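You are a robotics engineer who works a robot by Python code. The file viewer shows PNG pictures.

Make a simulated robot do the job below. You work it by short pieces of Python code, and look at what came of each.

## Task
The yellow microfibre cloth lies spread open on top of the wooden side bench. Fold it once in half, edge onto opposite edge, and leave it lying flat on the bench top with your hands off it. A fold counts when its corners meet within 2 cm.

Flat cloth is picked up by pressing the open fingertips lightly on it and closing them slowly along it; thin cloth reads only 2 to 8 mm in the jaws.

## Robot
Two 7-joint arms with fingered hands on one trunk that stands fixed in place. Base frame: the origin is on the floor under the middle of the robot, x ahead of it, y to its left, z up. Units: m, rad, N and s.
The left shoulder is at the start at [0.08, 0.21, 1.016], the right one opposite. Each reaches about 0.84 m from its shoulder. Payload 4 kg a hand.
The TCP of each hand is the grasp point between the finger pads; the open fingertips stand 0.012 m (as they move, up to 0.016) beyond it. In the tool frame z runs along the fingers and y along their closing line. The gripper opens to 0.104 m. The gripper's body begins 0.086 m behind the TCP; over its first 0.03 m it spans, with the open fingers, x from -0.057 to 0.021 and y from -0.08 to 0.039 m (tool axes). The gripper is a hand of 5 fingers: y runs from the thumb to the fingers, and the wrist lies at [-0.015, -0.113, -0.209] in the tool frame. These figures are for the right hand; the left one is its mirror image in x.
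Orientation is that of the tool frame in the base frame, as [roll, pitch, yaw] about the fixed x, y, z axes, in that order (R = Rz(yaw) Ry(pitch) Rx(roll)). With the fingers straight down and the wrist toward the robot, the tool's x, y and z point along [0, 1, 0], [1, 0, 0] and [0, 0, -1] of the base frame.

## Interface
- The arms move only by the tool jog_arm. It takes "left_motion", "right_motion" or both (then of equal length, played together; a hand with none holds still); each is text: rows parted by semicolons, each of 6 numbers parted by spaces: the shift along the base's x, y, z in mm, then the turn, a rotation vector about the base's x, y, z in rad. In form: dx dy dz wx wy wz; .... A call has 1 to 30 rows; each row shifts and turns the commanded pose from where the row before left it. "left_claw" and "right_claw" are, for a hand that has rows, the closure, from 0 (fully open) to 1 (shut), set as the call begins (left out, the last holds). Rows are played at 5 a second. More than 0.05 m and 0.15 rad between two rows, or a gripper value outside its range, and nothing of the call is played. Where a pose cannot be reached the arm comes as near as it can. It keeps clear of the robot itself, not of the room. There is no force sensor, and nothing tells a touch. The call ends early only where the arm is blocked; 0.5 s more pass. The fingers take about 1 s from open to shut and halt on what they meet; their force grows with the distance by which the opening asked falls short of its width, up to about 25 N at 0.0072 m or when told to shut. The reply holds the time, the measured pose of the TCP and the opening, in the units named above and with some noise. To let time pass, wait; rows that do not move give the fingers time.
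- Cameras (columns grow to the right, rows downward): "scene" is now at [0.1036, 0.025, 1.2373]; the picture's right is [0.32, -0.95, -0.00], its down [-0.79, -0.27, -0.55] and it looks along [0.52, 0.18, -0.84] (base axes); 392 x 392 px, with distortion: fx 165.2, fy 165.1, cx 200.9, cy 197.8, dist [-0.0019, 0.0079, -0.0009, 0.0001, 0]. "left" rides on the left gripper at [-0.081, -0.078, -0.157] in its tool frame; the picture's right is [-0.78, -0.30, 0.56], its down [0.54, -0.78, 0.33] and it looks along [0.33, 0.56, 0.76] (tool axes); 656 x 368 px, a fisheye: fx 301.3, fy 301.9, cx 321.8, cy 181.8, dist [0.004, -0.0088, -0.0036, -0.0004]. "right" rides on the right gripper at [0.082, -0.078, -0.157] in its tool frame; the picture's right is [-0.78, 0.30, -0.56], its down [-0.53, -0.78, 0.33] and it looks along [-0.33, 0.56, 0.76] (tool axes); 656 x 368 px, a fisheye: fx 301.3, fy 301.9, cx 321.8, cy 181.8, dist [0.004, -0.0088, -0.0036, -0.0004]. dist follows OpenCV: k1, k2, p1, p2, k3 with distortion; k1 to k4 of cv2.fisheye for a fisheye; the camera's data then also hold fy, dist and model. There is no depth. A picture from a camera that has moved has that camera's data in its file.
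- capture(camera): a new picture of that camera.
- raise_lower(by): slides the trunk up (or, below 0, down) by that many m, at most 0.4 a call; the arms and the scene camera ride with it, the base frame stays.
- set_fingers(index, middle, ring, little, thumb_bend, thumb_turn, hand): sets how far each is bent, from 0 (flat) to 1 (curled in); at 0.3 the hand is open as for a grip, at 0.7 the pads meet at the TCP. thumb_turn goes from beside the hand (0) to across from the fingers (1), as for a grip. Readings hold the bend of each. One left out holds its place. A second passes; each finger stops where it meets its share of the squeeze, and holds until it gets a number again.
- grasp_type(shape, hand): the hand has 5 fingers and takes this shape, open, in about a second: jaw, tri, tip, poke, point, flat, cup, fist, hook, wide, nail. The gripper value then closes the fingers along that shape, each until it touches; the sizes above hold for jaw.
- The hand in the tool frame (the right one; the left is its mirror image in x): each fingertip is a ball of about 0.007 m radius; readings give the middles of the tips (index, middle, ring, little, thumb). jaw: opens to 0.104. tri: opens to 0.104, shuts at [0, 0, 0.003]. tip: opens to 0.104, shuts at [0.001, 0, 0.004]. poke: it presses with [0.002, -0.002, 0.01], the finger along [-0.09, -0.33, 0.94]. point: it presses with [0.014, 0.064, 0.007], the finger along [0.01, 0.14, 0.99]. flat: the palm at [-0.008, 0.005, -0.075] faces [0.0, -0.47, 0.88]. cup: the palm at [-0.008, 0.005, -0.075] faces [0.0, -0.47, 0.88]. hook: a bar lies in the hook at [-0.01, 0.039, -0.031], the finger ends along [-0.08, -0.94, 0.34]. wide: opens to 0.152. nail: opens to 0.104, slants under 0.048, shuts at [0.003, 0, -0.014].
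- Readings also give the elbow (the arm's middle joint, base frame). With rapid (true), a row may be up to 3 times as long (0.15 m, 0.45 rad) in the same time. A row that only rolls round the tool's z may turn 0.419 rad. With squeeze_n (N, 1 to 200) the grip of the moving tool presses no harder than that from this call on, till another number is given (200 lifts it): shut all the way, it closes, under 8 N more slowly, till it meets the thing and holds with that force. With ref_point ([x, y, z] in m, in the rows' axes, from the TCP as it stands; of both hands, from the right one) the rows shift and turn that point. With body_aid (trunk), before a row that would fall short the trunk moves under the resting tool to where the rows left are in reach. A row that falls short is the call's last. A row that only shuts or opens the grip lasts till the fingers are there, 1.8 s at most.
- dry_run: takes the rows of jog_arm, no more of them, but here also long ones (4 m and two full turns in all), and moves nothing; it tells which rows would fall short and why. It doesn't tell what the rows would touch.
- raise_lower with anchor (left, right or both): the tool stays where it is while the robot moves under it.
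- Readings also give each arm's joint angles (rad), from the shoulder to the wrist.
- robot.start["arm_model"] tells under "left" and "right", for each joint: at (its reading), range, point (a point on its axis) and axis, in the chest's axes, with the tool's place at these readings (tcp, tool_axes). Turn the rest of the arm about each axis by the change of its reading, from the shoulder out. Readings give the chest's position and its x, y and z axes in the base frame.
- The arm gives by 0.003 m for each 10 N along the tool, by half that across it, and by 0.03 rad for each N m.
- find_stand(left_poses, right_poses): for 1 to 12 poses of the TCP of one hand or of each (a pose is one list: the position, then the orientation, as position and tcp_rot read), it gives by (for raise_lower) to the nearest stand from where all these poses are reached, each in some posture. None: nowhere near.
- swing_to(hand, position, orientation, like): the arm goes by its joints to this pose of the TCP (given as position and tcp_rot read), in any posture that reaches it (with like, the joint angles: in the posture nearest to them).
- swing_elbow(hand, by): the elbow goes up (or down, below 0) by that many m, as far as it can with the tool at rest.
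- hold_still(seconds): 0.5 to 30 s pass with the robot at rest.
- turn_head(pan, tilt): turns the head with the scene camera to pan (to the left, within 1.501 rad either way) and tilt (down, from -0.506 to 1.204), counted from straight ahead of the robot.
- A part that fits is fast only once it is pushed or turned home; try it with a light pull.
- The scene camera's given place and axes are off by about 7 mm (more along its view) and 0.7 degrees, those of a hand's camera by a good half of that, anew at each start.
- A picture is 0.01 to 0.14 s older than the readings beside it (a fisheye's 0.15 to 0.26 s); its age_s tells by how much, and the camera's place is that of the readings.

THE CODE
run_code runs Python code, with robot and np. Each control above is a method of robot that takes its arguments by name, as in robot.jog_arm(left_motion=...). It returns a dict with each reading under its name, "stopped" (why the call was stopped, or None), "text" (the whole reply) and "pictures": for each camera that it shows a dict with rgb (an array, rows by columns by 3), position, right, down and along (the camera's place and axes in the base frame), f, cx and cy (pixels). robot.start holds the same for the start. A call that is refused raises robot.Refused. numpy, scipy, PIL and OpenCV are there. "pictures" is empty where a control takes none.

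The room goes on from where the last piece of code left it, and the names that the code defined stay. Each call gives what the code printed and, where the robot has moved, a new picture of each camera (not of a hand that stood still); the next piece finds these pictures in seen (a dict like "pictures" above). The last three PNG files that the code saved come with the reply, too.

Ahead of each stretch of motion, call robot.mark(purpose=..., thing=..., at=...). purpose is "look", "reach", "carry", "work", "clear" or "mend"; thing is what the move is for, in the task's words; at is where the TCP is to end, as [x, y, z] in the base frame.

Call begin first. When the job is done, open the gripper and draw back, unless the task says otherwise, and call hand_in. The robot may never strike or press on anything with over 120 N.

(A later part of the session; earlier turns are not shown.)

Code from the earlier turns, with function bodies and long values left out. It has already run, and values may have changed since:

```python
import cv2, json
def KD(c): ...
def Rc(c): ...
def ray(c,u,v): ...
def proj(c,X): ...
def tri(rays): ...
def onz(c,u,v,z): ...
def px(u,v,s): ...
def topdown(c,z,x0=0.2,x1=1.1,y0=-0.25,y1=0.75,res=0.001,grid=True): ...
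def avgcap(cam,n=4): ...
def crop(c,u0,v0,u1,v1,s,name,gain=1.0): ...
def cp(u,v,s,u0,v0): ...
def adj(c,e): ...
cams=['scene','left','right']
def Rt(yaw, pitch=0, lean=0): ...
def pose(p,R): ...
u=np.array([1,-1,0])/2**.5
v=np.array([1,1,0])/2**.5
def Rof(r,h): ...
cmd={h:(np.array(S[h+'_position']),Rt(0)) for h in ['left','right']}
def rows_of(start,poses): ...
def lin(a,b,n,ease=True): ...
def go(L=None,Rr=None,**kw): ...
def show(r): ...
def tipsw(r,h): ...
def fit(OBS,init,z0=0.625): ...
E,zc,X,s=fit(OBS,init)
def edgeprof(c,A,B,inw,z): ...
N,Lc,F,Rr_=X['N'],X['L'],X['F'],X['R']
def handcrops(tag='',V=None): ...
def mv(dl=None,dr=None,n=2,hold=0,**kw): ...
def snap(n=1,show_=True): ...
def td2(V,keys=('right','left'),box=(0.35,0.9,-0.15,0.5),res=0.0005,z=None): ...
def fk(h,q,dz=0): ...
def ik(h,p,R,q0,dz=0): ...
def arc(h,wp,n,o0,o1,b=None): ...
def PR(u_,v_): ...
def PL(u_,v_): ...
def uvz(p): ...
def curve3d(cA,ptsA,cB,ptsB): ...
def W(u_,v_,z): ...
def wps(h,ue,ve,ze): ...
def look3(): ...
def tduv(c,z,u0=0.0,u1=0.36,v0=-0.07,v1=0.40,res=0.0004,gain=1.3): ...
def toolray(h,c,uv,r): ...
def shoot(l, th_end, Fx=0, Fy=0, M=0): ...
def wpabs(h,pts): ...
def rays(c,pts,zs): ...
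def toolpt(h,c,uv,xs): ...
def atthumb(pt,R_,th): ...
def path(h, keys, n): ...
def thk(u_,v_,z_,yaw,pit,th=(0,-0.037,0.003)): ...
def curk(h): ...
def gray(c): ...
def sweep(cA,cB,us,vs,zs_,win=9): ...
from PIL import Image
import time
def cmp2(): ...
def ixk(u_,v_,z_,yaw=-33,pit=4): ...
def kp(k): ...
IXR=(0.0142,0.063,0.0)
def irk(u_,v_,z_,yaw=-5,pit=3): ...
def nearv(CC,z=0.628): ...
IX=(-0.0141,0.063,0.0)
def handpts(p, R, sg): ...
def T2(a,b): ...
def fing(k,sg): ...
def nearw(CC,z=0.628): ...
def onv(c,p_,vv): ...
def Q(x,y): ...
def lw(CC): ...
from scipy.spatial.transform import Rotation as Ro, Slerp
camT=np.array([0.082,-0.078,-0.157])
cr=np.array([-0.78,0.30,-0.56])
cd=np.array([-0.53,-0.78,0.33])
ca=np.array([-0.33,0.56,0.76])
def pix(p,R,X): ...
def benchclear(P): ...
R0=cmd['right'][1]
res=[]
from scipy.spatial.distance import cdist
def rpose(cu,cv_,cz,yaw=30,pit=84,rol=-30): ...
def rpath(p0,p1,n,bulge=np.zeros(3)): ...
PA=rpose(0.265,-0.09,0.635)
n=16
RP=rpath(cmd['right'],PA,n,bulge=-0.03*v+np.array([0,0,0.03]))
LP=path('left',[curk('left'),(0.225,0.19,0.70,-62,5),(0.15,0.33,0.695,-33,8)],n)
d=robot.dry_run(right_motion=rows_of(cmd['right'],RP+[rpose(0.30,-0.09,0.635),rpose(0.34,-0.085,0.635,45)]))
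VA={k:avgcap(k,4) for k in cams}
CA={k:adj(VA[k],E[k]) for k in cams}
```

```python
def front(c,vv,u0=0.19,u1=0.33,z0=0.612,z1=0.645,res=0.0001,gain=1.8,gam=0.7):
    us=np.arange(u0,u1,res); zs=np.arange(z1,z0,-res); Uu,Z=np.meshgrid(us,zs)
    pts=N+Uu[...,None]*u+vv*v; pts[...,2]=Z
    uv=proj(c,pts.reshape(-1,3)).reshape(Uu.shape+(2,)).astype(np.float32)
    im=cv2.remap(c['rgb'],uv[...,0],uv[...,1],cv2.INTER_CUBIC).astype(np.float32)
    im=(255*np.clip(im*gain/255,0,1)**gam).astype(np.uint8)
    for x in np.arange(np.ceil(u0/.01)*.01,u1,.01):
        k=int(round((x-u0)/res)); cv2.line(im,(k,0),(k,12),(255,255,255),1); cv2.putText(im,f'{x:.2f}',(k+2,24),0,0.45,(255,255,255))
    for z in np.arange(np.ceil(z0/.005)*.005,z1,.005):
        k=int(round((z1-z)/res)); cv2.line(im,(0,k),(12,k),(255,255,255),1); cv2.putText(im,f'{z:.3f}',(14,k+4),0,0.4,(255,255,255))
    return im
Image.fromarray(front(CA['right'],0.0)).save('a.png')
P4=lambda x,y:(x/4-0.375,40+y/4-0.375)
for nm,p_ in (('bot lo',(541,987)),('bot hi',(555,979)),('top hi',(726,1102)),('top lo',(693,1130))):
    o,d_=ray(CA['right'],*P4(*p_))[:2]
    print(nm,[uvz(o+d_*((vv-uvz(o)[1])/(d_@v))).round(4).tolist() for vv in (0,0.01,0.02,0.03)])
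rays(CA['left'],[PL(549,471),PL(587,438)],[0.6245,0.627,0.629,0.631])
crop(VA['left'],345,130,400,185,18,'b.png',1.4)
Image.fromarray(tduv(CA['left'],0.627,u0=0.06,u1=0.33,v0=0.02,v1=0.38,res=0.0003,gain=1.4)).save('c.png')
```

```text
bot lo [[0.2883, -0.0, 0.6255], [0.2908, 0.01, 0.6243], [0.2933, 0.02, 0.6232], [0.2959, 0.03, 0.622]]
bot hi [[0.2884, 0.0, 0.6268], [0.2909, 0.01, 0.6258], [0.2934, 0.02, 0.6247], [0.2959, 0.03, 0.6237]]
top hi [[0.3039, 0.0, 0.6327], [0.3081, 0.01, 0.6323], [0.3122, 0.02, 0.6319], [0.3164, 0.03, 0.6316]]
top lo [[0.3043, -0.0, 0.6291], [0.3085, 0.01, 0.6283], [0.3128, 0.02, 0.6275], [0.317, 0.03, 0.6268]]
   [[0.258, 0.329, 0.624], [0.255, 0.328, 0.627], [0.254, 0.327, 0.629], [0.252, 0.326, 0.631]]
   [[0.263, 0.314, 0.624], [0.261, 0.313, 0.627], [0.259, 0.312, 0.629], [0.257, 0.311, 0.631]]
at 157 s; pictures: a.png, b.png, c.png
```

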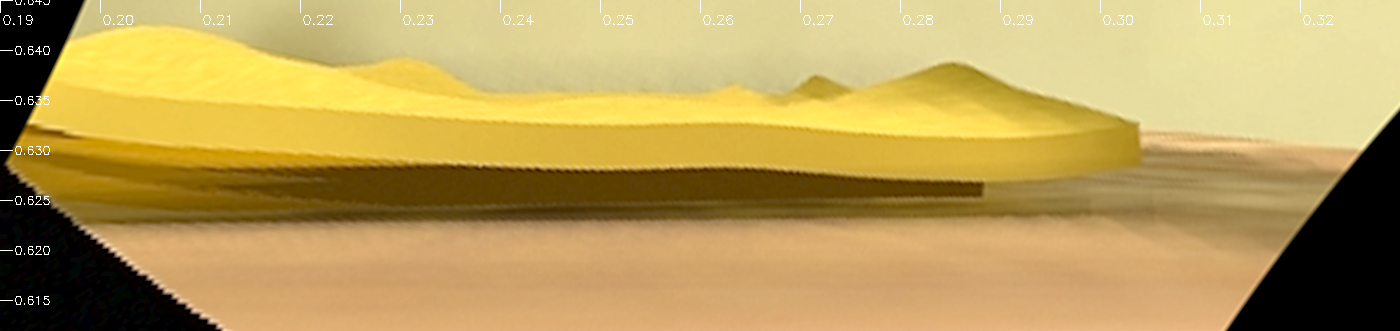

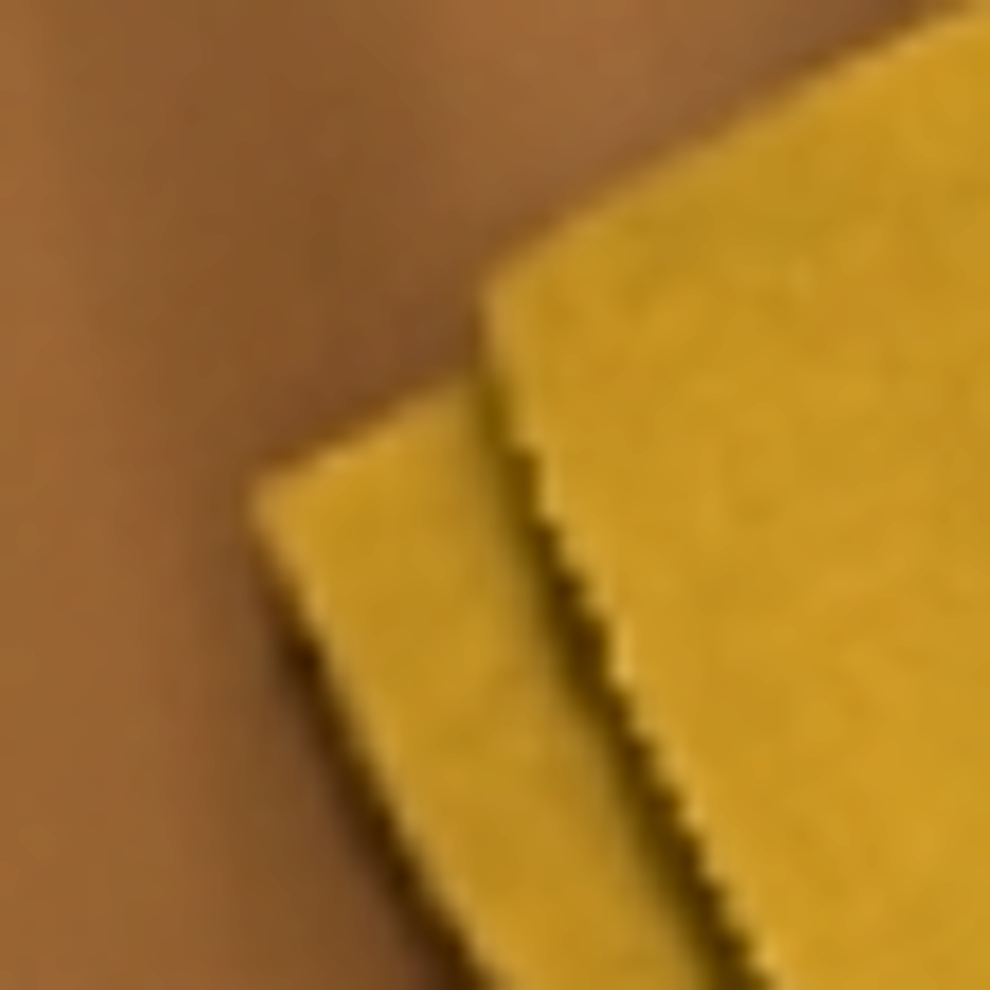

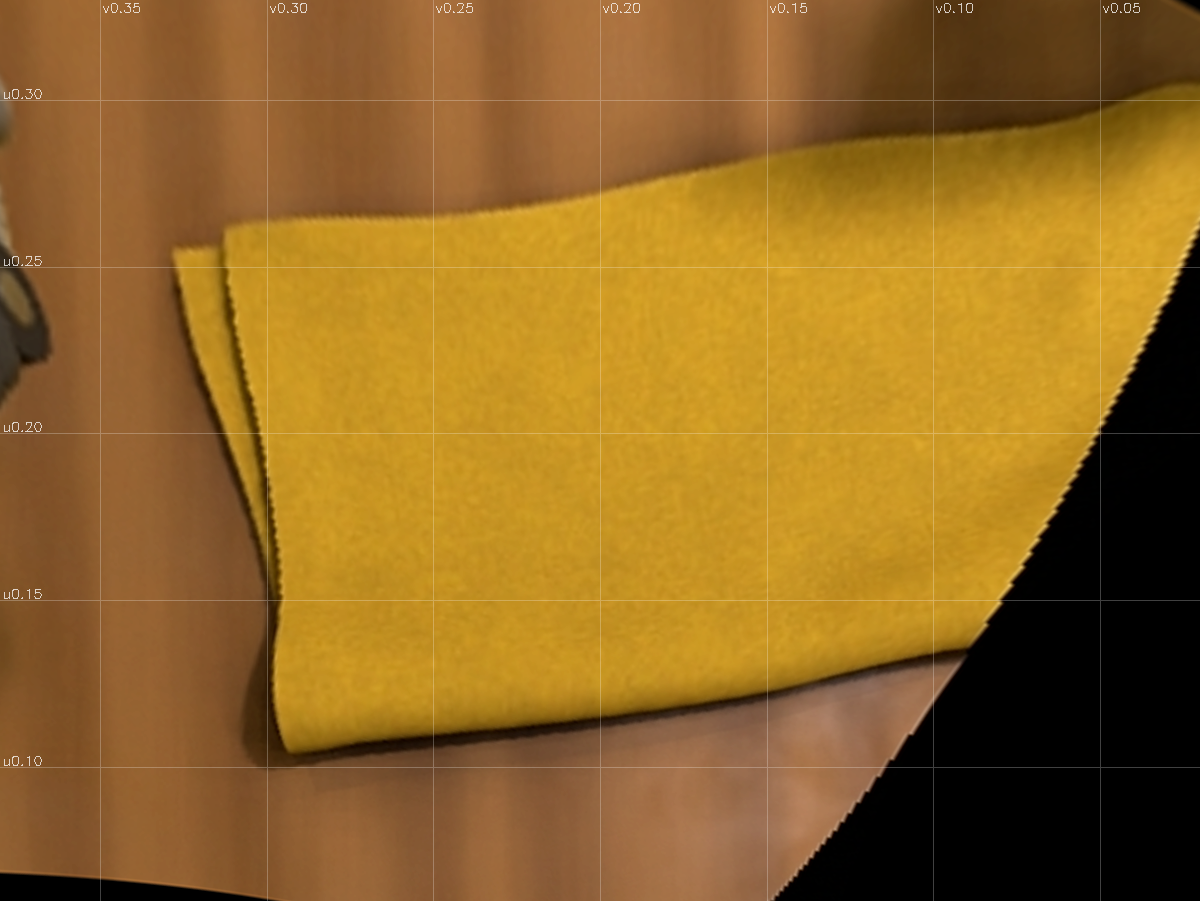

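```python
PB=rpose(0.325,-0.088,0.635,yaw=32)
RP=rpath(cmd['right'],PB,4)
d=robot.dry_run(right_motion=rows_of(cmd['right'],RP)); print(d['text'][:200]); print([round(benchclear(handpts(*a,1)),3) for a in RP], pix(*PB,W(0.304,0,0.63)))
if d['text'].startswith('every row'):
    robot.mark(purpose='look',thing='yellow microfibre cloth',at=[float(x) for x in PB[0]])
    r=go(Rr=RP); time.sleep(0.5)
    VB={'right':avgcap('right',4)}; CB={'right':adj(VB['right'],E['right'])}
    print(uvz(CB['right']['position']))
    Image.fromarray(front(CB['right'],0.0)).save('a.png'); crop(VB['right'],20,40,200,220,7,'b.png',1.8)
```

```text
every row is in reach
right fingertips at the last pose, as now bent (base frame): [[0.703, -0.019, 0.773], [0.68, -0.098, 0.731], [0.684, -0.112, 0.737], [0.686, -0.124, 0.743], [0.685, -0.045, 0.747
[np.float64(0.035), np.float64(0.035), np.float64(0.035), np.float64(0.035)] [ 84.7505 149.1701]
t 158.1 stopped None chest [0.0036, 0.0016, 0.9597]
left [0.7385 0.3014 0.6965] err [2.8498 1.6885 1.5   ] rot err [-0.      0.0036 -0.0028] w 0.096 elbow [0.3479, 0.289, 0.8452] q [0.293, 1.244, 0.126, 0.422, 0.531, -1.203, -1.018]
   tips tool [[-0.0143, 0.063, 0.0], [0.0097, -0.0063, -0.0565], [0.024, -0.0095, -0.0628], [-0.0186, 0.0309, -0.0278]] z [0.7051 0.7516 0.7574 0.7283] bend [0.29, 1.0, 1.0, 1.0, 0.99, 0.87]
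right [ 0.7241 -0.058   0.726 ] err [ 1.2752 -0.002  -0.5444] rot err [0.0031 0.0016 0.0007] w 0.0 elbow [0.2885, -0.1904, 0.7404] q [-0.051, 0.829, 0.396, 0.426, 1.904, -1.269, -2.728]
   tips tool [[0.0132, 0.0618, -0.0003], [-0.0103, -0.0065, -0.0571], [-0.0248, -0.0096, -0.0621], [0.0169, 0.0315, -0.0273]] z [0.7728 0.7314 0.7364 0.7477] bend [0.29, 1.0, 1.0, 1.0, 0.99, 0.87]
[ 0.3241 -0.0876  0.6343]
at 158 s; pictures: scene, right, a.png, b.png
```

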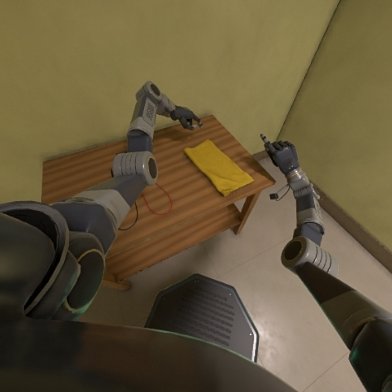

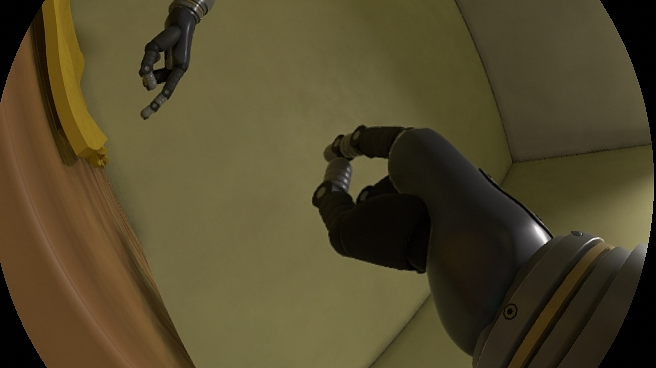

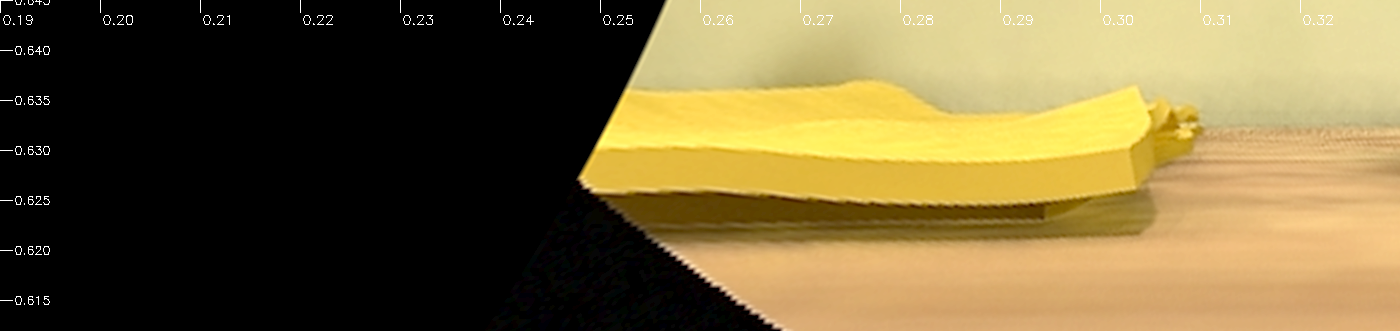

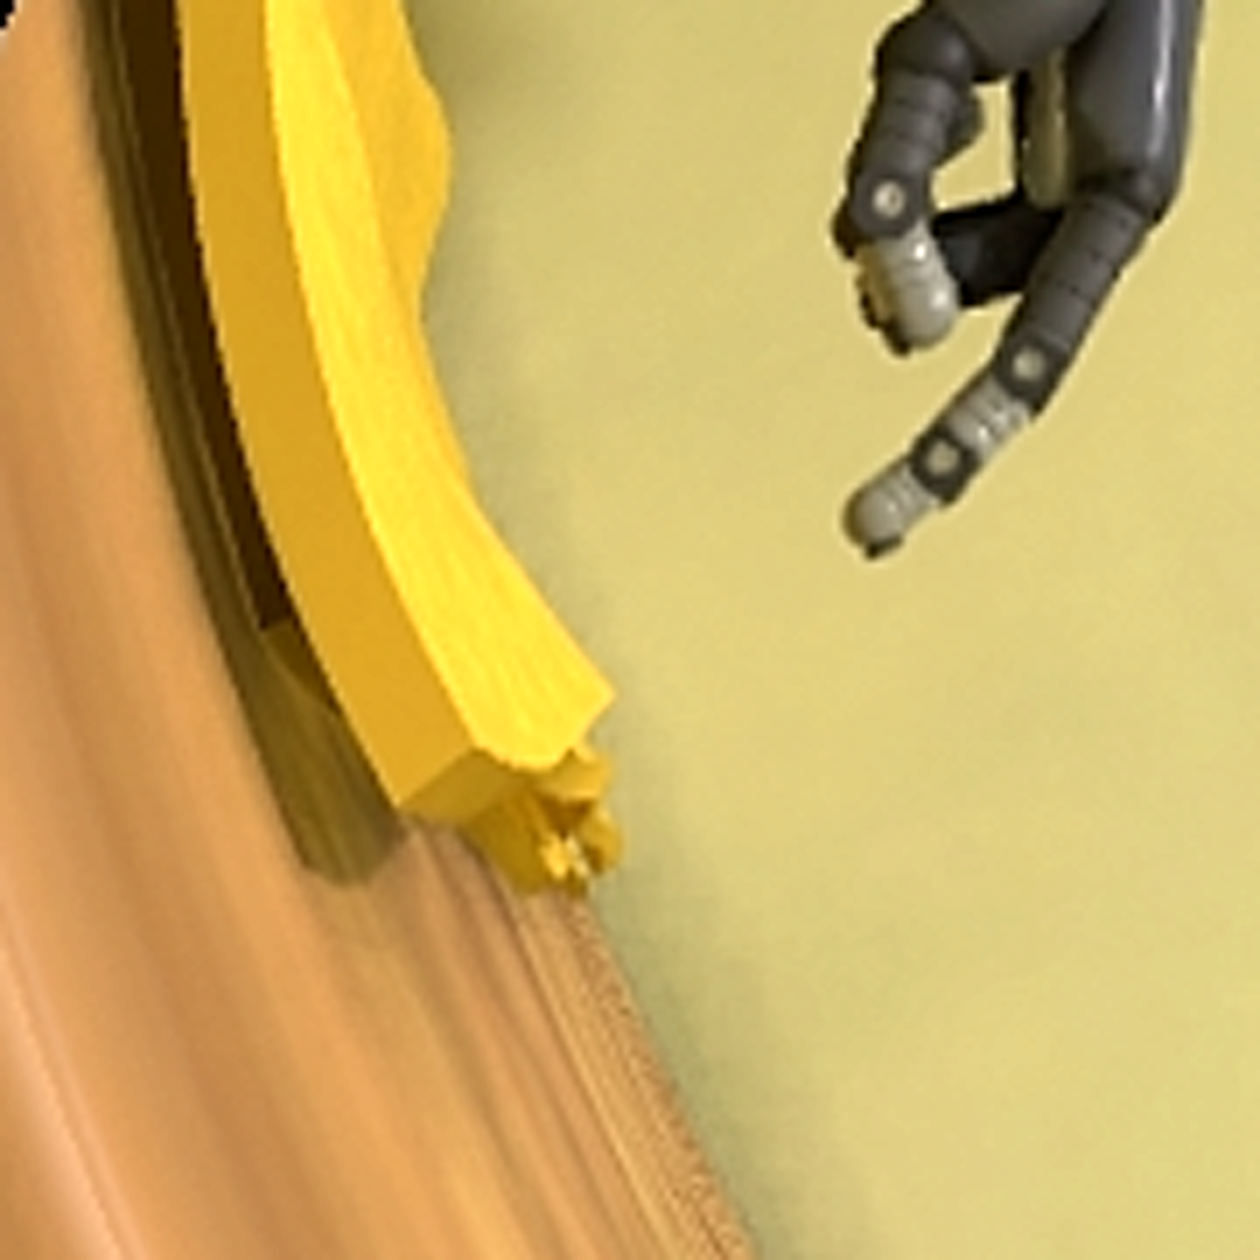

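```python
VB['right']=avgcap('right',10); CB['right']=adj(VB['right'],E['right']); print(uvz(CB['right']['position']))
a=front(CB['right'],0.31,u0=0.20,u1=0.30,z0=0.605,z1=0.655,res=0.0001,gain=1.6,gam=0.9)
b=front(CA['right'],0.31,u0=0.20,u1=0.30,z0=0.605,z1=0.655,res=0.0001,gain=1.6,gam=0.9)
Image.fromarray(np.vstack([a,b])).save('a.png')
Image.fromarray(front(CA['right'],0.31,u0=-0.02,u1=0.52,z0=0.58,z1=0.68,res=0.0004,gain=1.4,gam=1)).save('b.png')
Vs=avgcap('scene',8); Cs=adj(Vs,E['scene'])
Image.fromarray(tduv(Cs,0.628,u0=0.06,u1=0.33,v0=-0.05,v1=0.38,res=0.0004,gain=1.3)).save('c.png')
```

```text
[ 0.3241 -0.0876  0.6343]
at 158 s; pictures: a.png, b.png, c.png
```

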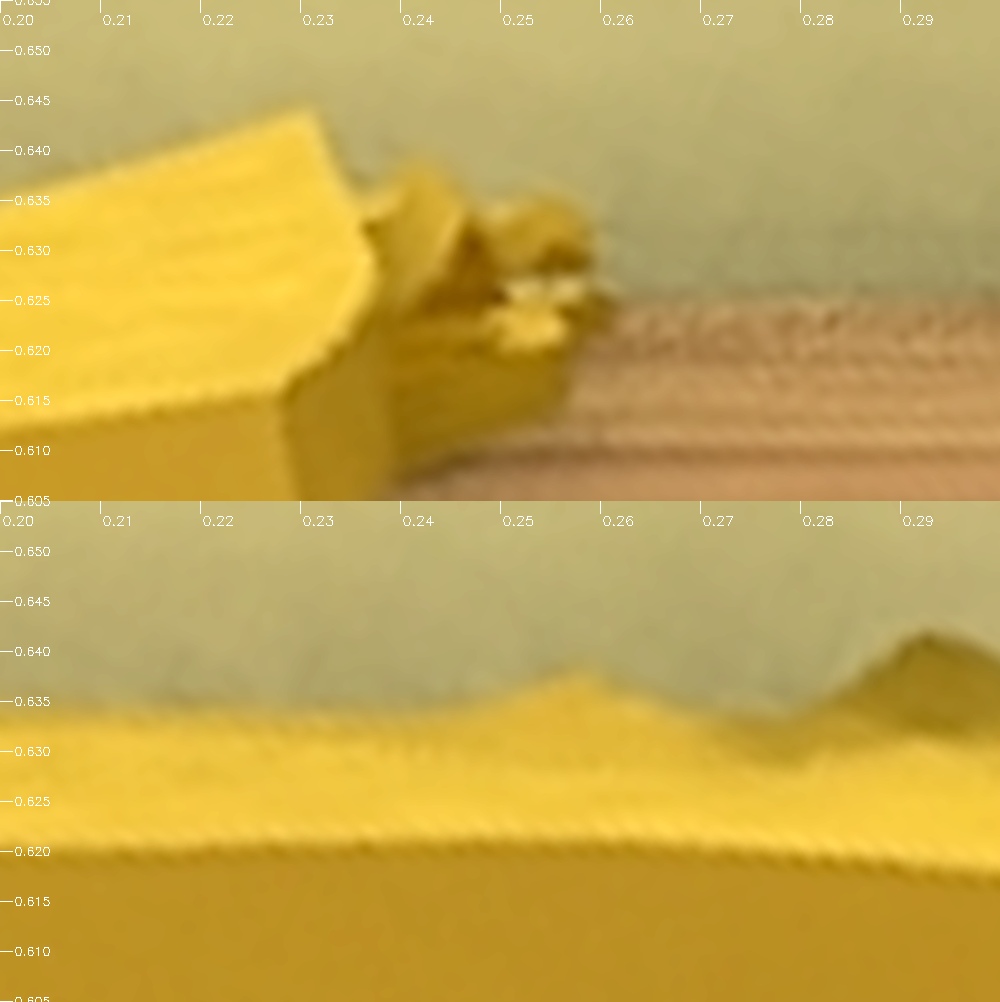

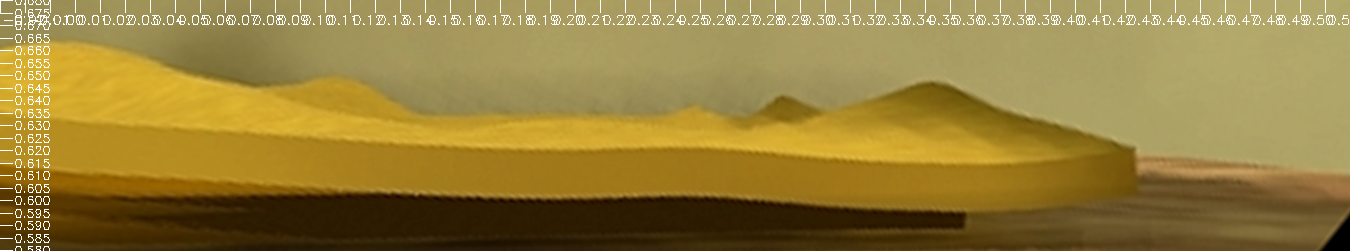

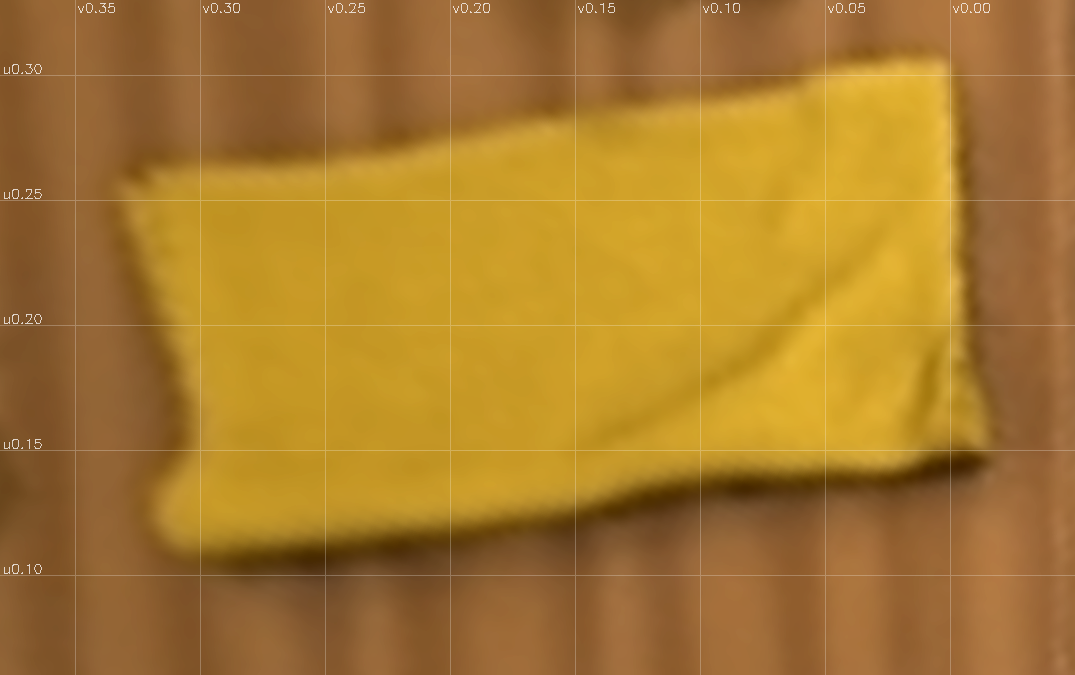

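```python
YR,PRt=25,20
preR=kp(irk(0.294,-0.034,0.648,YR,PRt)); preR2=kp(irk(0.294,-0.024,0.634,YR,PRt)); preR3=kp(irk(0.294,-0.016,0.630,YR,PRt))
RP=rpath(cmd['right'],preR,13,bulge=-0.035*v+np.array([0,0,0.035]))+[preR2,preR3]
hovL=ixk(0.284,0.045,0.672,-60,4)
LP=path('left',[curk('left'),(0.195,0.19,0.70,-48,6),hovL],15)
for a,b in zip(RP,LP):
    hp=handpts(*a,1); tip=a[0]+a[1]@IXR
    print(uvz(tip).round(3),'bench',round(benchclear(hp),3),'cam',uvz(a[0]+a[1]@camT).round(3),'LR',round(cdist(hp,handpts(*b,-1)).min(),3))
d=robot.dry_run(left_motion=rows_of(cmd['left'],LP),right_motion=rows_of(cmd['right'],RP)); print(d['text'][:100])
edge=np.array([(0.026,0.286),(0.045,0.284),(0.08,0.278),(0.12,0.273),(0.16,0.266),(0.2,0.258),(0.25,0.250),(0.305,0.244)])
def swk(vv,z,du=0): 
    t=np.clip((vv-0.045)/0.25,0,1); return ixk(np.interp(vv,edge[:,0],edge[:,1])+du,vv,z,-60+35*t,4+4*t)
SW=[kp(swk(vv,0.637)) for vv in np.linspace(0.026,0.31,12)]
d=robot.dry_run(left_motion=rows_of(cmd['left'],LP+SW)); print(d['text'][:300])
for rk,lk in (((0.294,0.002,0.6295),0.026),((0.288,0.017,0.630),0.045)):
    a=kp(irk(*rk,YR,PRt)); b=kp(swk(lk,0.637)); D=cdist(handpts(*a,1),handpts(*b,-1)); print(D.min(),np.unravel_index(D.argmin(),D.shape), D[:180,:180].min())
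```

```text
[0.349 0.07  0.776] bench 0.038 cam [ 0.312 -0.106  0.647] LR 0.276
[0.345 0.056 0.778] bench 0.041 cam [ 0.297 -0.126  0.662] LR 0.27
[0.34  0.041 0.778] bench 0.043 cam [ 0.281 -0.147  0.677] LR 0.263
[0.335 0.027 0.775] bench 0.045 cam [ 0.263 -0.166  0.693] LR 0.254
[0.331 0.013 0.77 ] bench 0.05 cam [ 0.246 -0.183  0.709] LR 0.243
[0.325 0.001 0.761] bench 0.061 cam [ 0.23  -0.195  0.723] LR 0.23
[ 0.32 -0.01  0.75] bench 0.071 cam [ 0.215 -0.204  0.735] LR 0.214
[ 0.315 -0.018  0.735] bench 0.075 cam [ 0.202 -0.208  0.743] LR 0.197
[ 0.31  -0.025  0.718] bench 0.072 cam [ 0.191 -0.208  0.749] LR 0.179
[ 0.306 -0.029  0.7  ] bench 0.065 cam [ 0.182 -0.205  0.752] LR 0.161
[ 0.301 -0.032  0.681] bench 0.049 cam [ 0.175 -0.2    0.752] LR 0.144
[ 0.297 -0.033  0.663] bench 0.031 cam [ 0.17  -0.193  0.75 ] LR 0.128
[ 0.294 -0.034  0.648] bench 0.016 cam [ 0.167 -0.186  0.747] LR 0.113
[ 0.294 -0.024  0.634] bench 0.002 cam [ 0.167 -0.176  0.733] LR 0.093
[ 0.294 -0.016  0.63 ] bench 0.0 cam [ 0.167 -0.168  0.729] LR 0.075
every row is in reach
left fingertips at the last pose, as now bent (base frame): [[0.629, 0.003, 0.
every row is in reach
left fingertips at the last pose, as now bent (base frame): [[0.788, 0.219, 0.639], [0.729, 0.273, 0.686], [0.732, 0.287, 0.691], [0.737, 0.299, 0.694], [0.755, 0.23, 0.661]]
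0.026586015675278907 (np.int64(180), np.int64(180)) 0.036798403720519755
0.029318761048505417 (np.int64(180), np.int64(180)) 0.039426613026062325
at 158 s; pictures: scene
```

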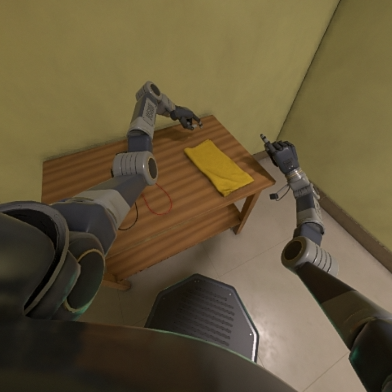

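```python
YR,PRt=25,15
preR=kp(irk(0.294,-0.034,0.648,YR,PRt)); preR2=kp(irk(0.294,-0.025,0.636,YR,PRt)); preR3=kp(irk(0.294,-0.016,0.6305,YR,PRt))
RP=rpath(cmd['right'],preR,13,bulge=-0.035*v+np.array([0,0,0.035]))+[preR2,preR3]
hovL=ixk(0.284,0.045,0.672,-60,4)
LP=path('left',[curk('left'),(0.195,0.19,0.70,-48,6),hovL],15)
d=robot.dry_run(left_motion=rows_of(cmd['left'],LP),right_motion=rows_of(cmd['right'],RP)); print(d['text'][:60],IXR,IX)
assert d['text'].startswith('every row')
robot.mark(purpose='mend',thing='yellow microfibre cloth',at=[float(x) for x in preR3[0]])
r=go(L=LP,Rr=RP)
print(tipsw(r,'right')); print(tipsw(r,'left'))
V,C=look3()
```

```text
every row is in reach
left fingertips at the last pose, as n (0.0142, 0.063, 0.0) (-0.0141, 0.063, 0.0)
t 161.9 stopped None chest [0.0018, 0.0008, 0.9592]
left [0.6107 0.0645 0.672 ] err [ 1.0352 -0.4104  4.3947] rot err [ 0.0039 -0.0024  0.0004] w 0.096 elbow [0.2868, 0.1911, 0.7427] q [-0.077, 0.829, 0.033, 1.131, 0.557, -1.527, -0.899]
   tips tool [[-0.0143, 0.063, 0.0], [0.0097, -0.0063, -0.0565], [0.024, -0.0095, -0.0628], [-0.0186, 0.0309, -0.0278]] z [0.6762 0.728  0.7341 0.7017] bend [0.29, 1.0, 1.0, 1.0, 0.99, 0.87]
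right [ 0.5426 -0.0865  0.613 ] err [-1.064  -1.1419 -1.1944] rot err [-0.0005  0.0033  0.0039] w 0.0 elbow [0.1267, -0.1928, 0.6618] q [-0.272, 0.229, 0.169, 1.709, 0.267, -1.077, -0.368]
   tips tool [[0.0132, 0.0618, -0.0003], [-0.0103, -0.0065, -0.0571], [-0.0248, -0.0096, -0.0621], [0.0169, 0.0315, -0.0273]] z [0.6291 0.6665 0.6706 0.6475] bend [0.29, 1.0, 1.0, 1.0, 0.99, 0.87]
[[ 0.591  -0.0491  0.6291]
 [ 0.5281 -0.1048  0.6665]
 [ 0.5304 -0.1197  0.6706]
 [ 0.5341 -0.1316  0.6752]
 [ 0.5566 -0.0612  0.6475]]
[[0.6298 0.0029 0.6762]
 [0.6139 0.078  0.728 ]
 [0.6244 0.0883 0.7341]
 [0.6359 0.0946 0.7377]
 [0.609  0.0301 0.7017]]
at 162 s; pictures: scene, right, left, a.png, b.png, c.png
```

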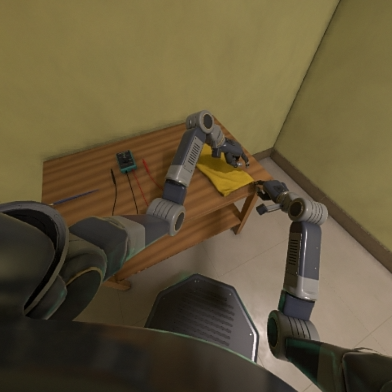

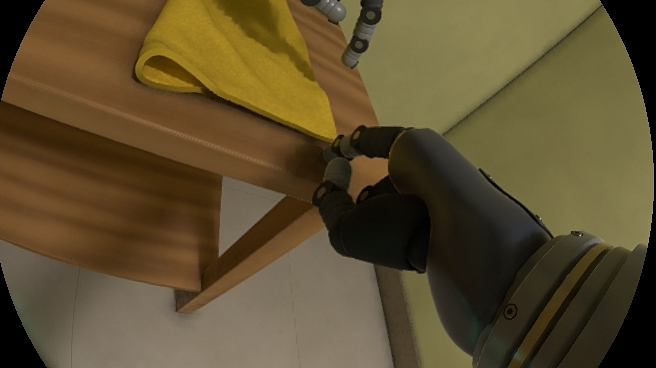

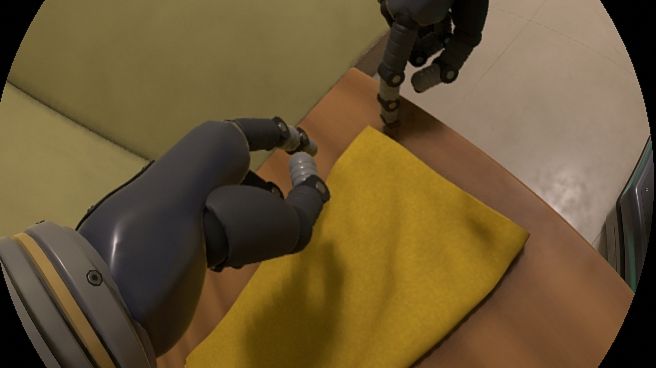

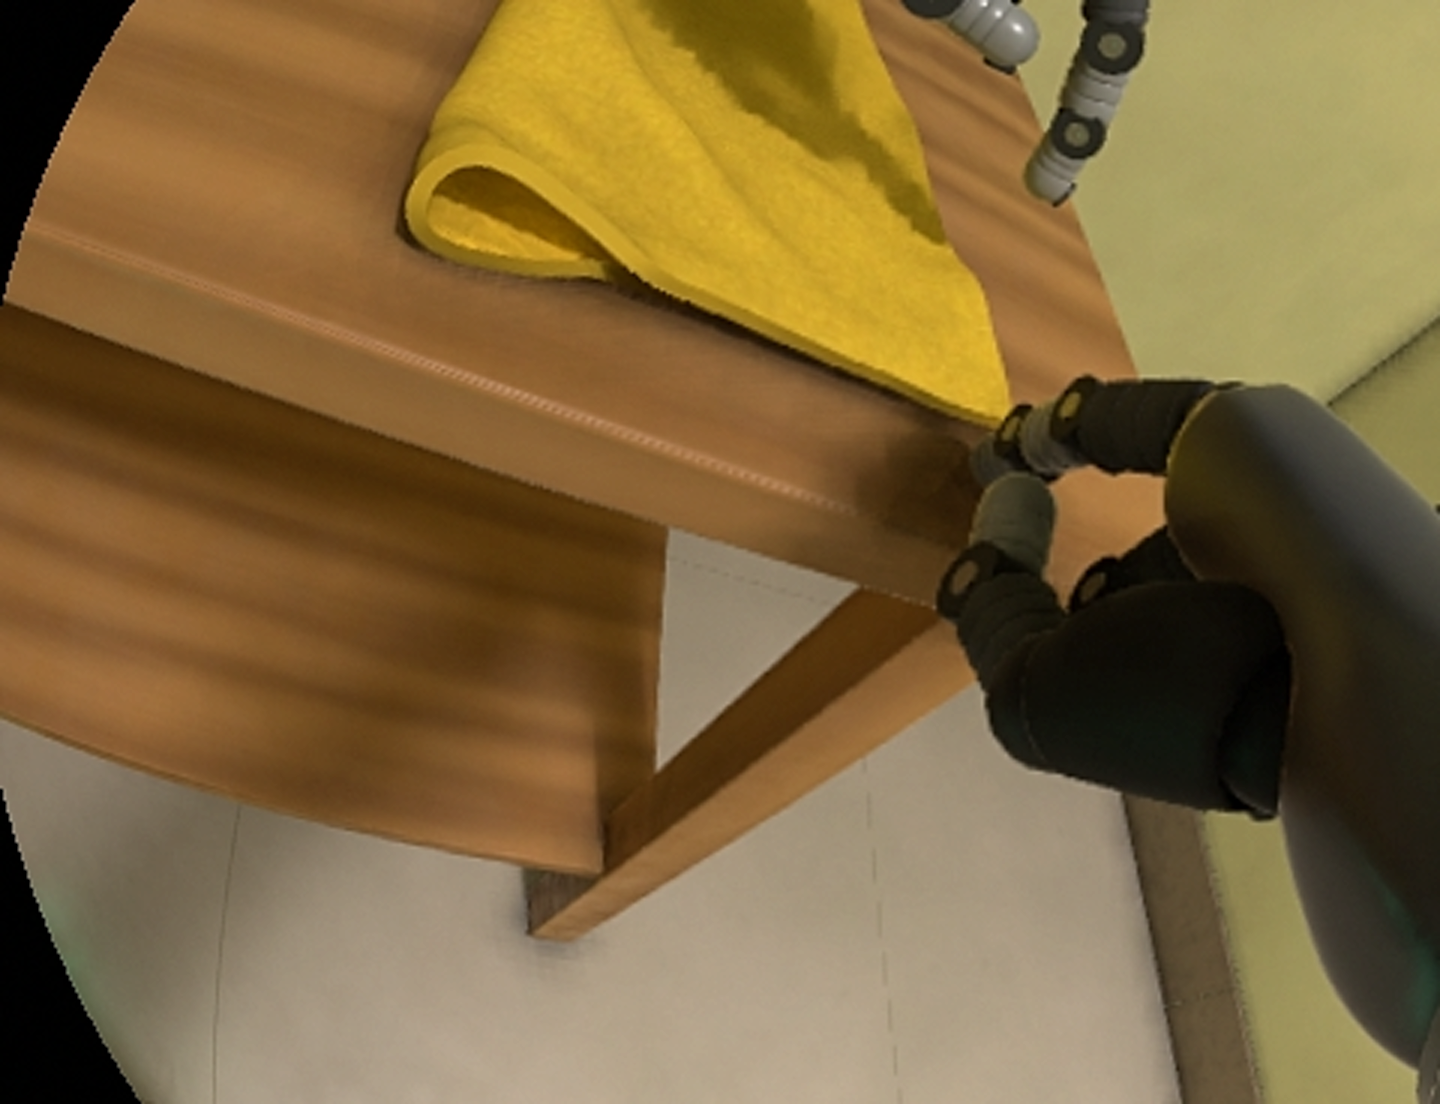

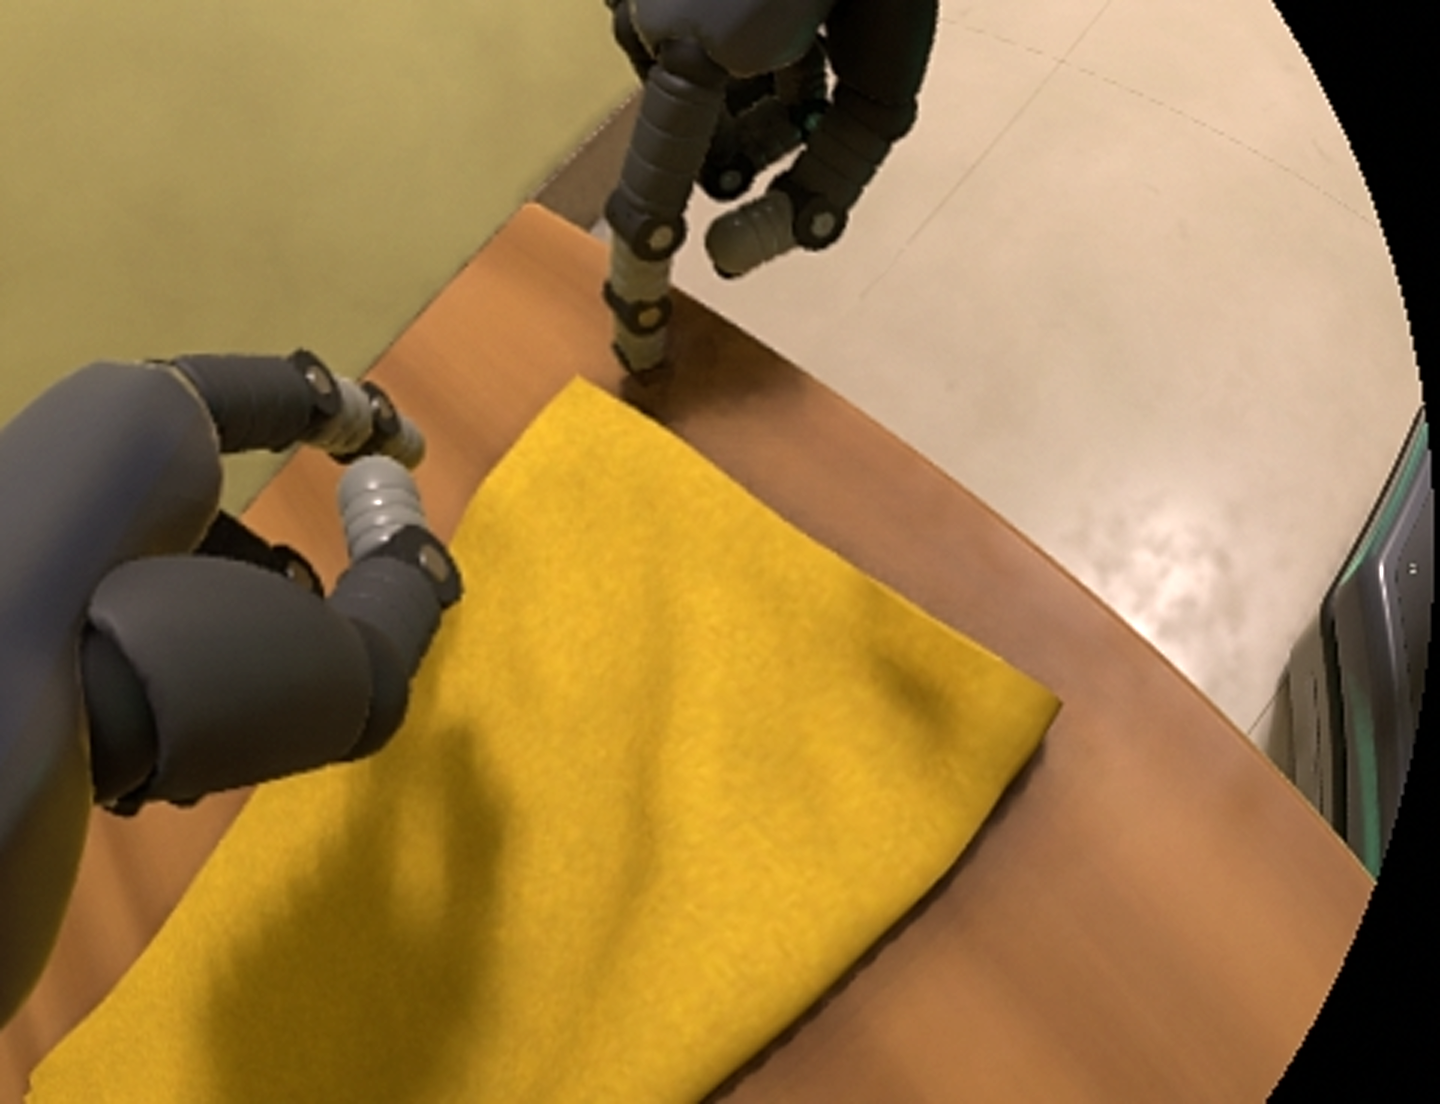

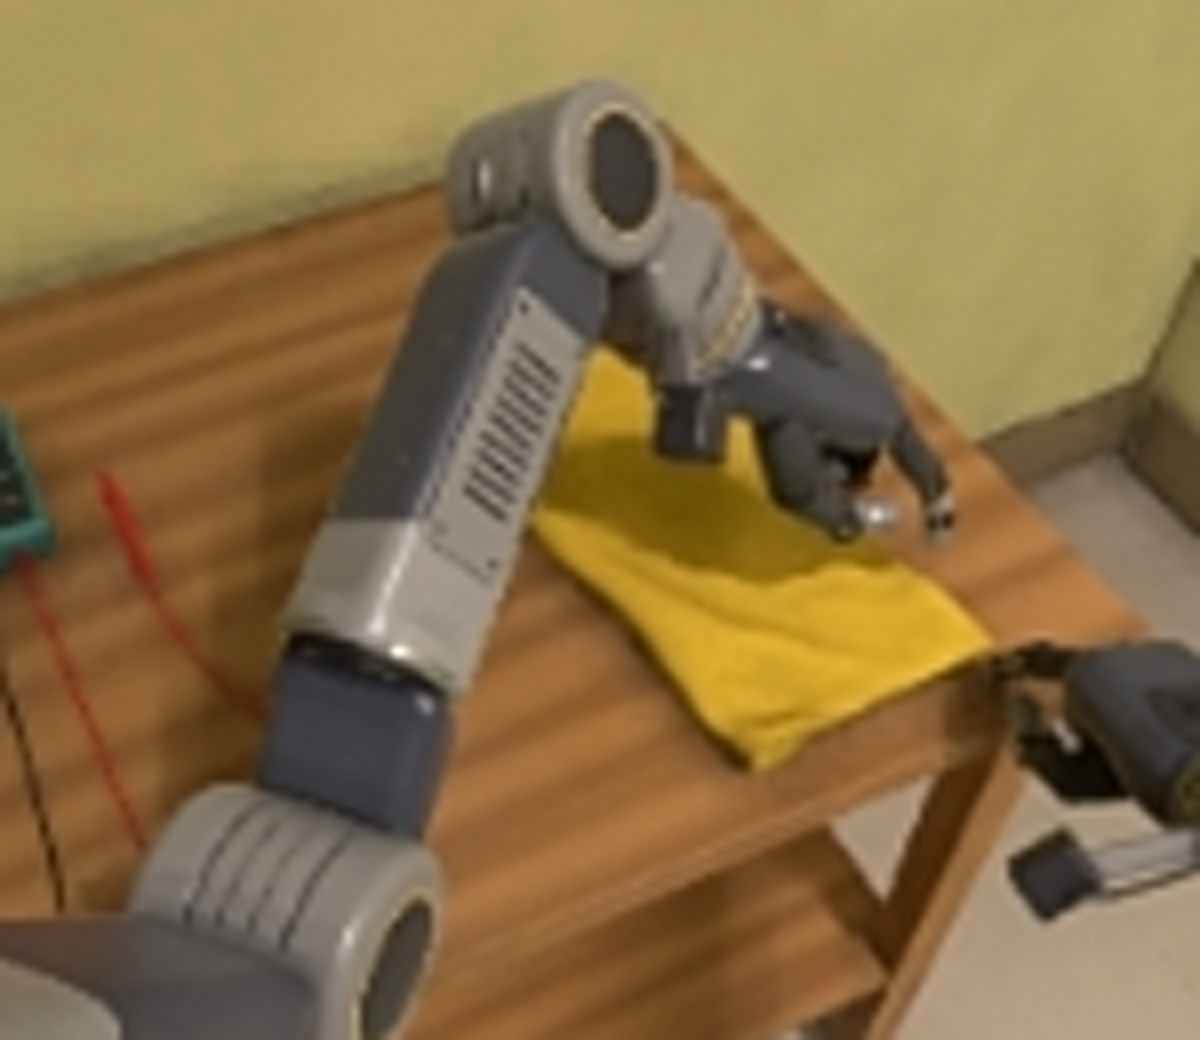

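```python
print(T2((1003,415),(581,375)))
ks=[irk(0.2935,vv,0.6305,YR,PRt) for vv in (-0.011,-0.007,-0.003,0.001,0.004)]
robot.mark(purpose='mend',thing='yellow microfibre cloth',at=[float(x) for x in kp(ks[-1])[0]])
r=go(Rr=[kp(k) for k in ks]); print(uvz(tipsw(r,'right')[0]))
C_old=C; V,C=look3()
a=tduv(C_old['left'],0.629,u0=0.14,u1=0.33,v0=-0.04,v1=0.14,res=0.0003,gain=1.4); b=tduv(C['left'],0.629,u0=0.14,u1=0.33,v0=-0.04,v1=0.14,res=0.0003,gain=1.4)
Image.fromarray(np.hstack([a,b])).save('c.png')
```

```text
(array([ 0.2965, -0.0014,  0.6321]), [0.001, 0.001])
t 163.3 stopped None chest [0.0019, 0.0008, 0.9592]
left [0.6105 0.0646 0.6706] err [ 0.8352 -0.3104  2.9947] rot err [ 0.0039 -0.0024  0.0004] w 0.096 elbow [0.285, 0.1934, 0.7412] q [-0.075, 0.826, 0.033, 1.133, 0.557, -1.527, -0.901]
   tips tool [[-0.0143, 0.063, 0.0], [0.0097, -0.0063, -0.0565], [0.024, -0.0095, -0.0628], [-0.0186, 0.0309, -0.0278]] z [0.6748 0.7266 0.7327 0.7003] bend [0.29, 1.0, 1.0, 1.0, 0.99, 0.87]
right [ 0.5575 -0.0708  0.6141] err [ 0.0474  0.0624 -0.0944] rot err [-0.      0.0024  0.0039] w 0.0 elbow [0.1406, -0.191, 0.6688] q [-0.293, 0.283, 0.155, 1.648, 0.236, -1.061, -0.335]
   tips tool [[0.0132, 0.0618, -0.0003], [-0.0103, -0.0065, -0.0571], [-0.0248, -0.0096, -0.0621], [0.0169, 0.0315, -0.0273]] z [0.6303 0.6676 0.6716 0.6486] bend [0.29, 1.0, 1.0, 1.0, 0.99, 0.87]
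[0.2938 0.0026 0.6303]
at 163 s; pictures: scene, right, a.png, b.png, c.png
```

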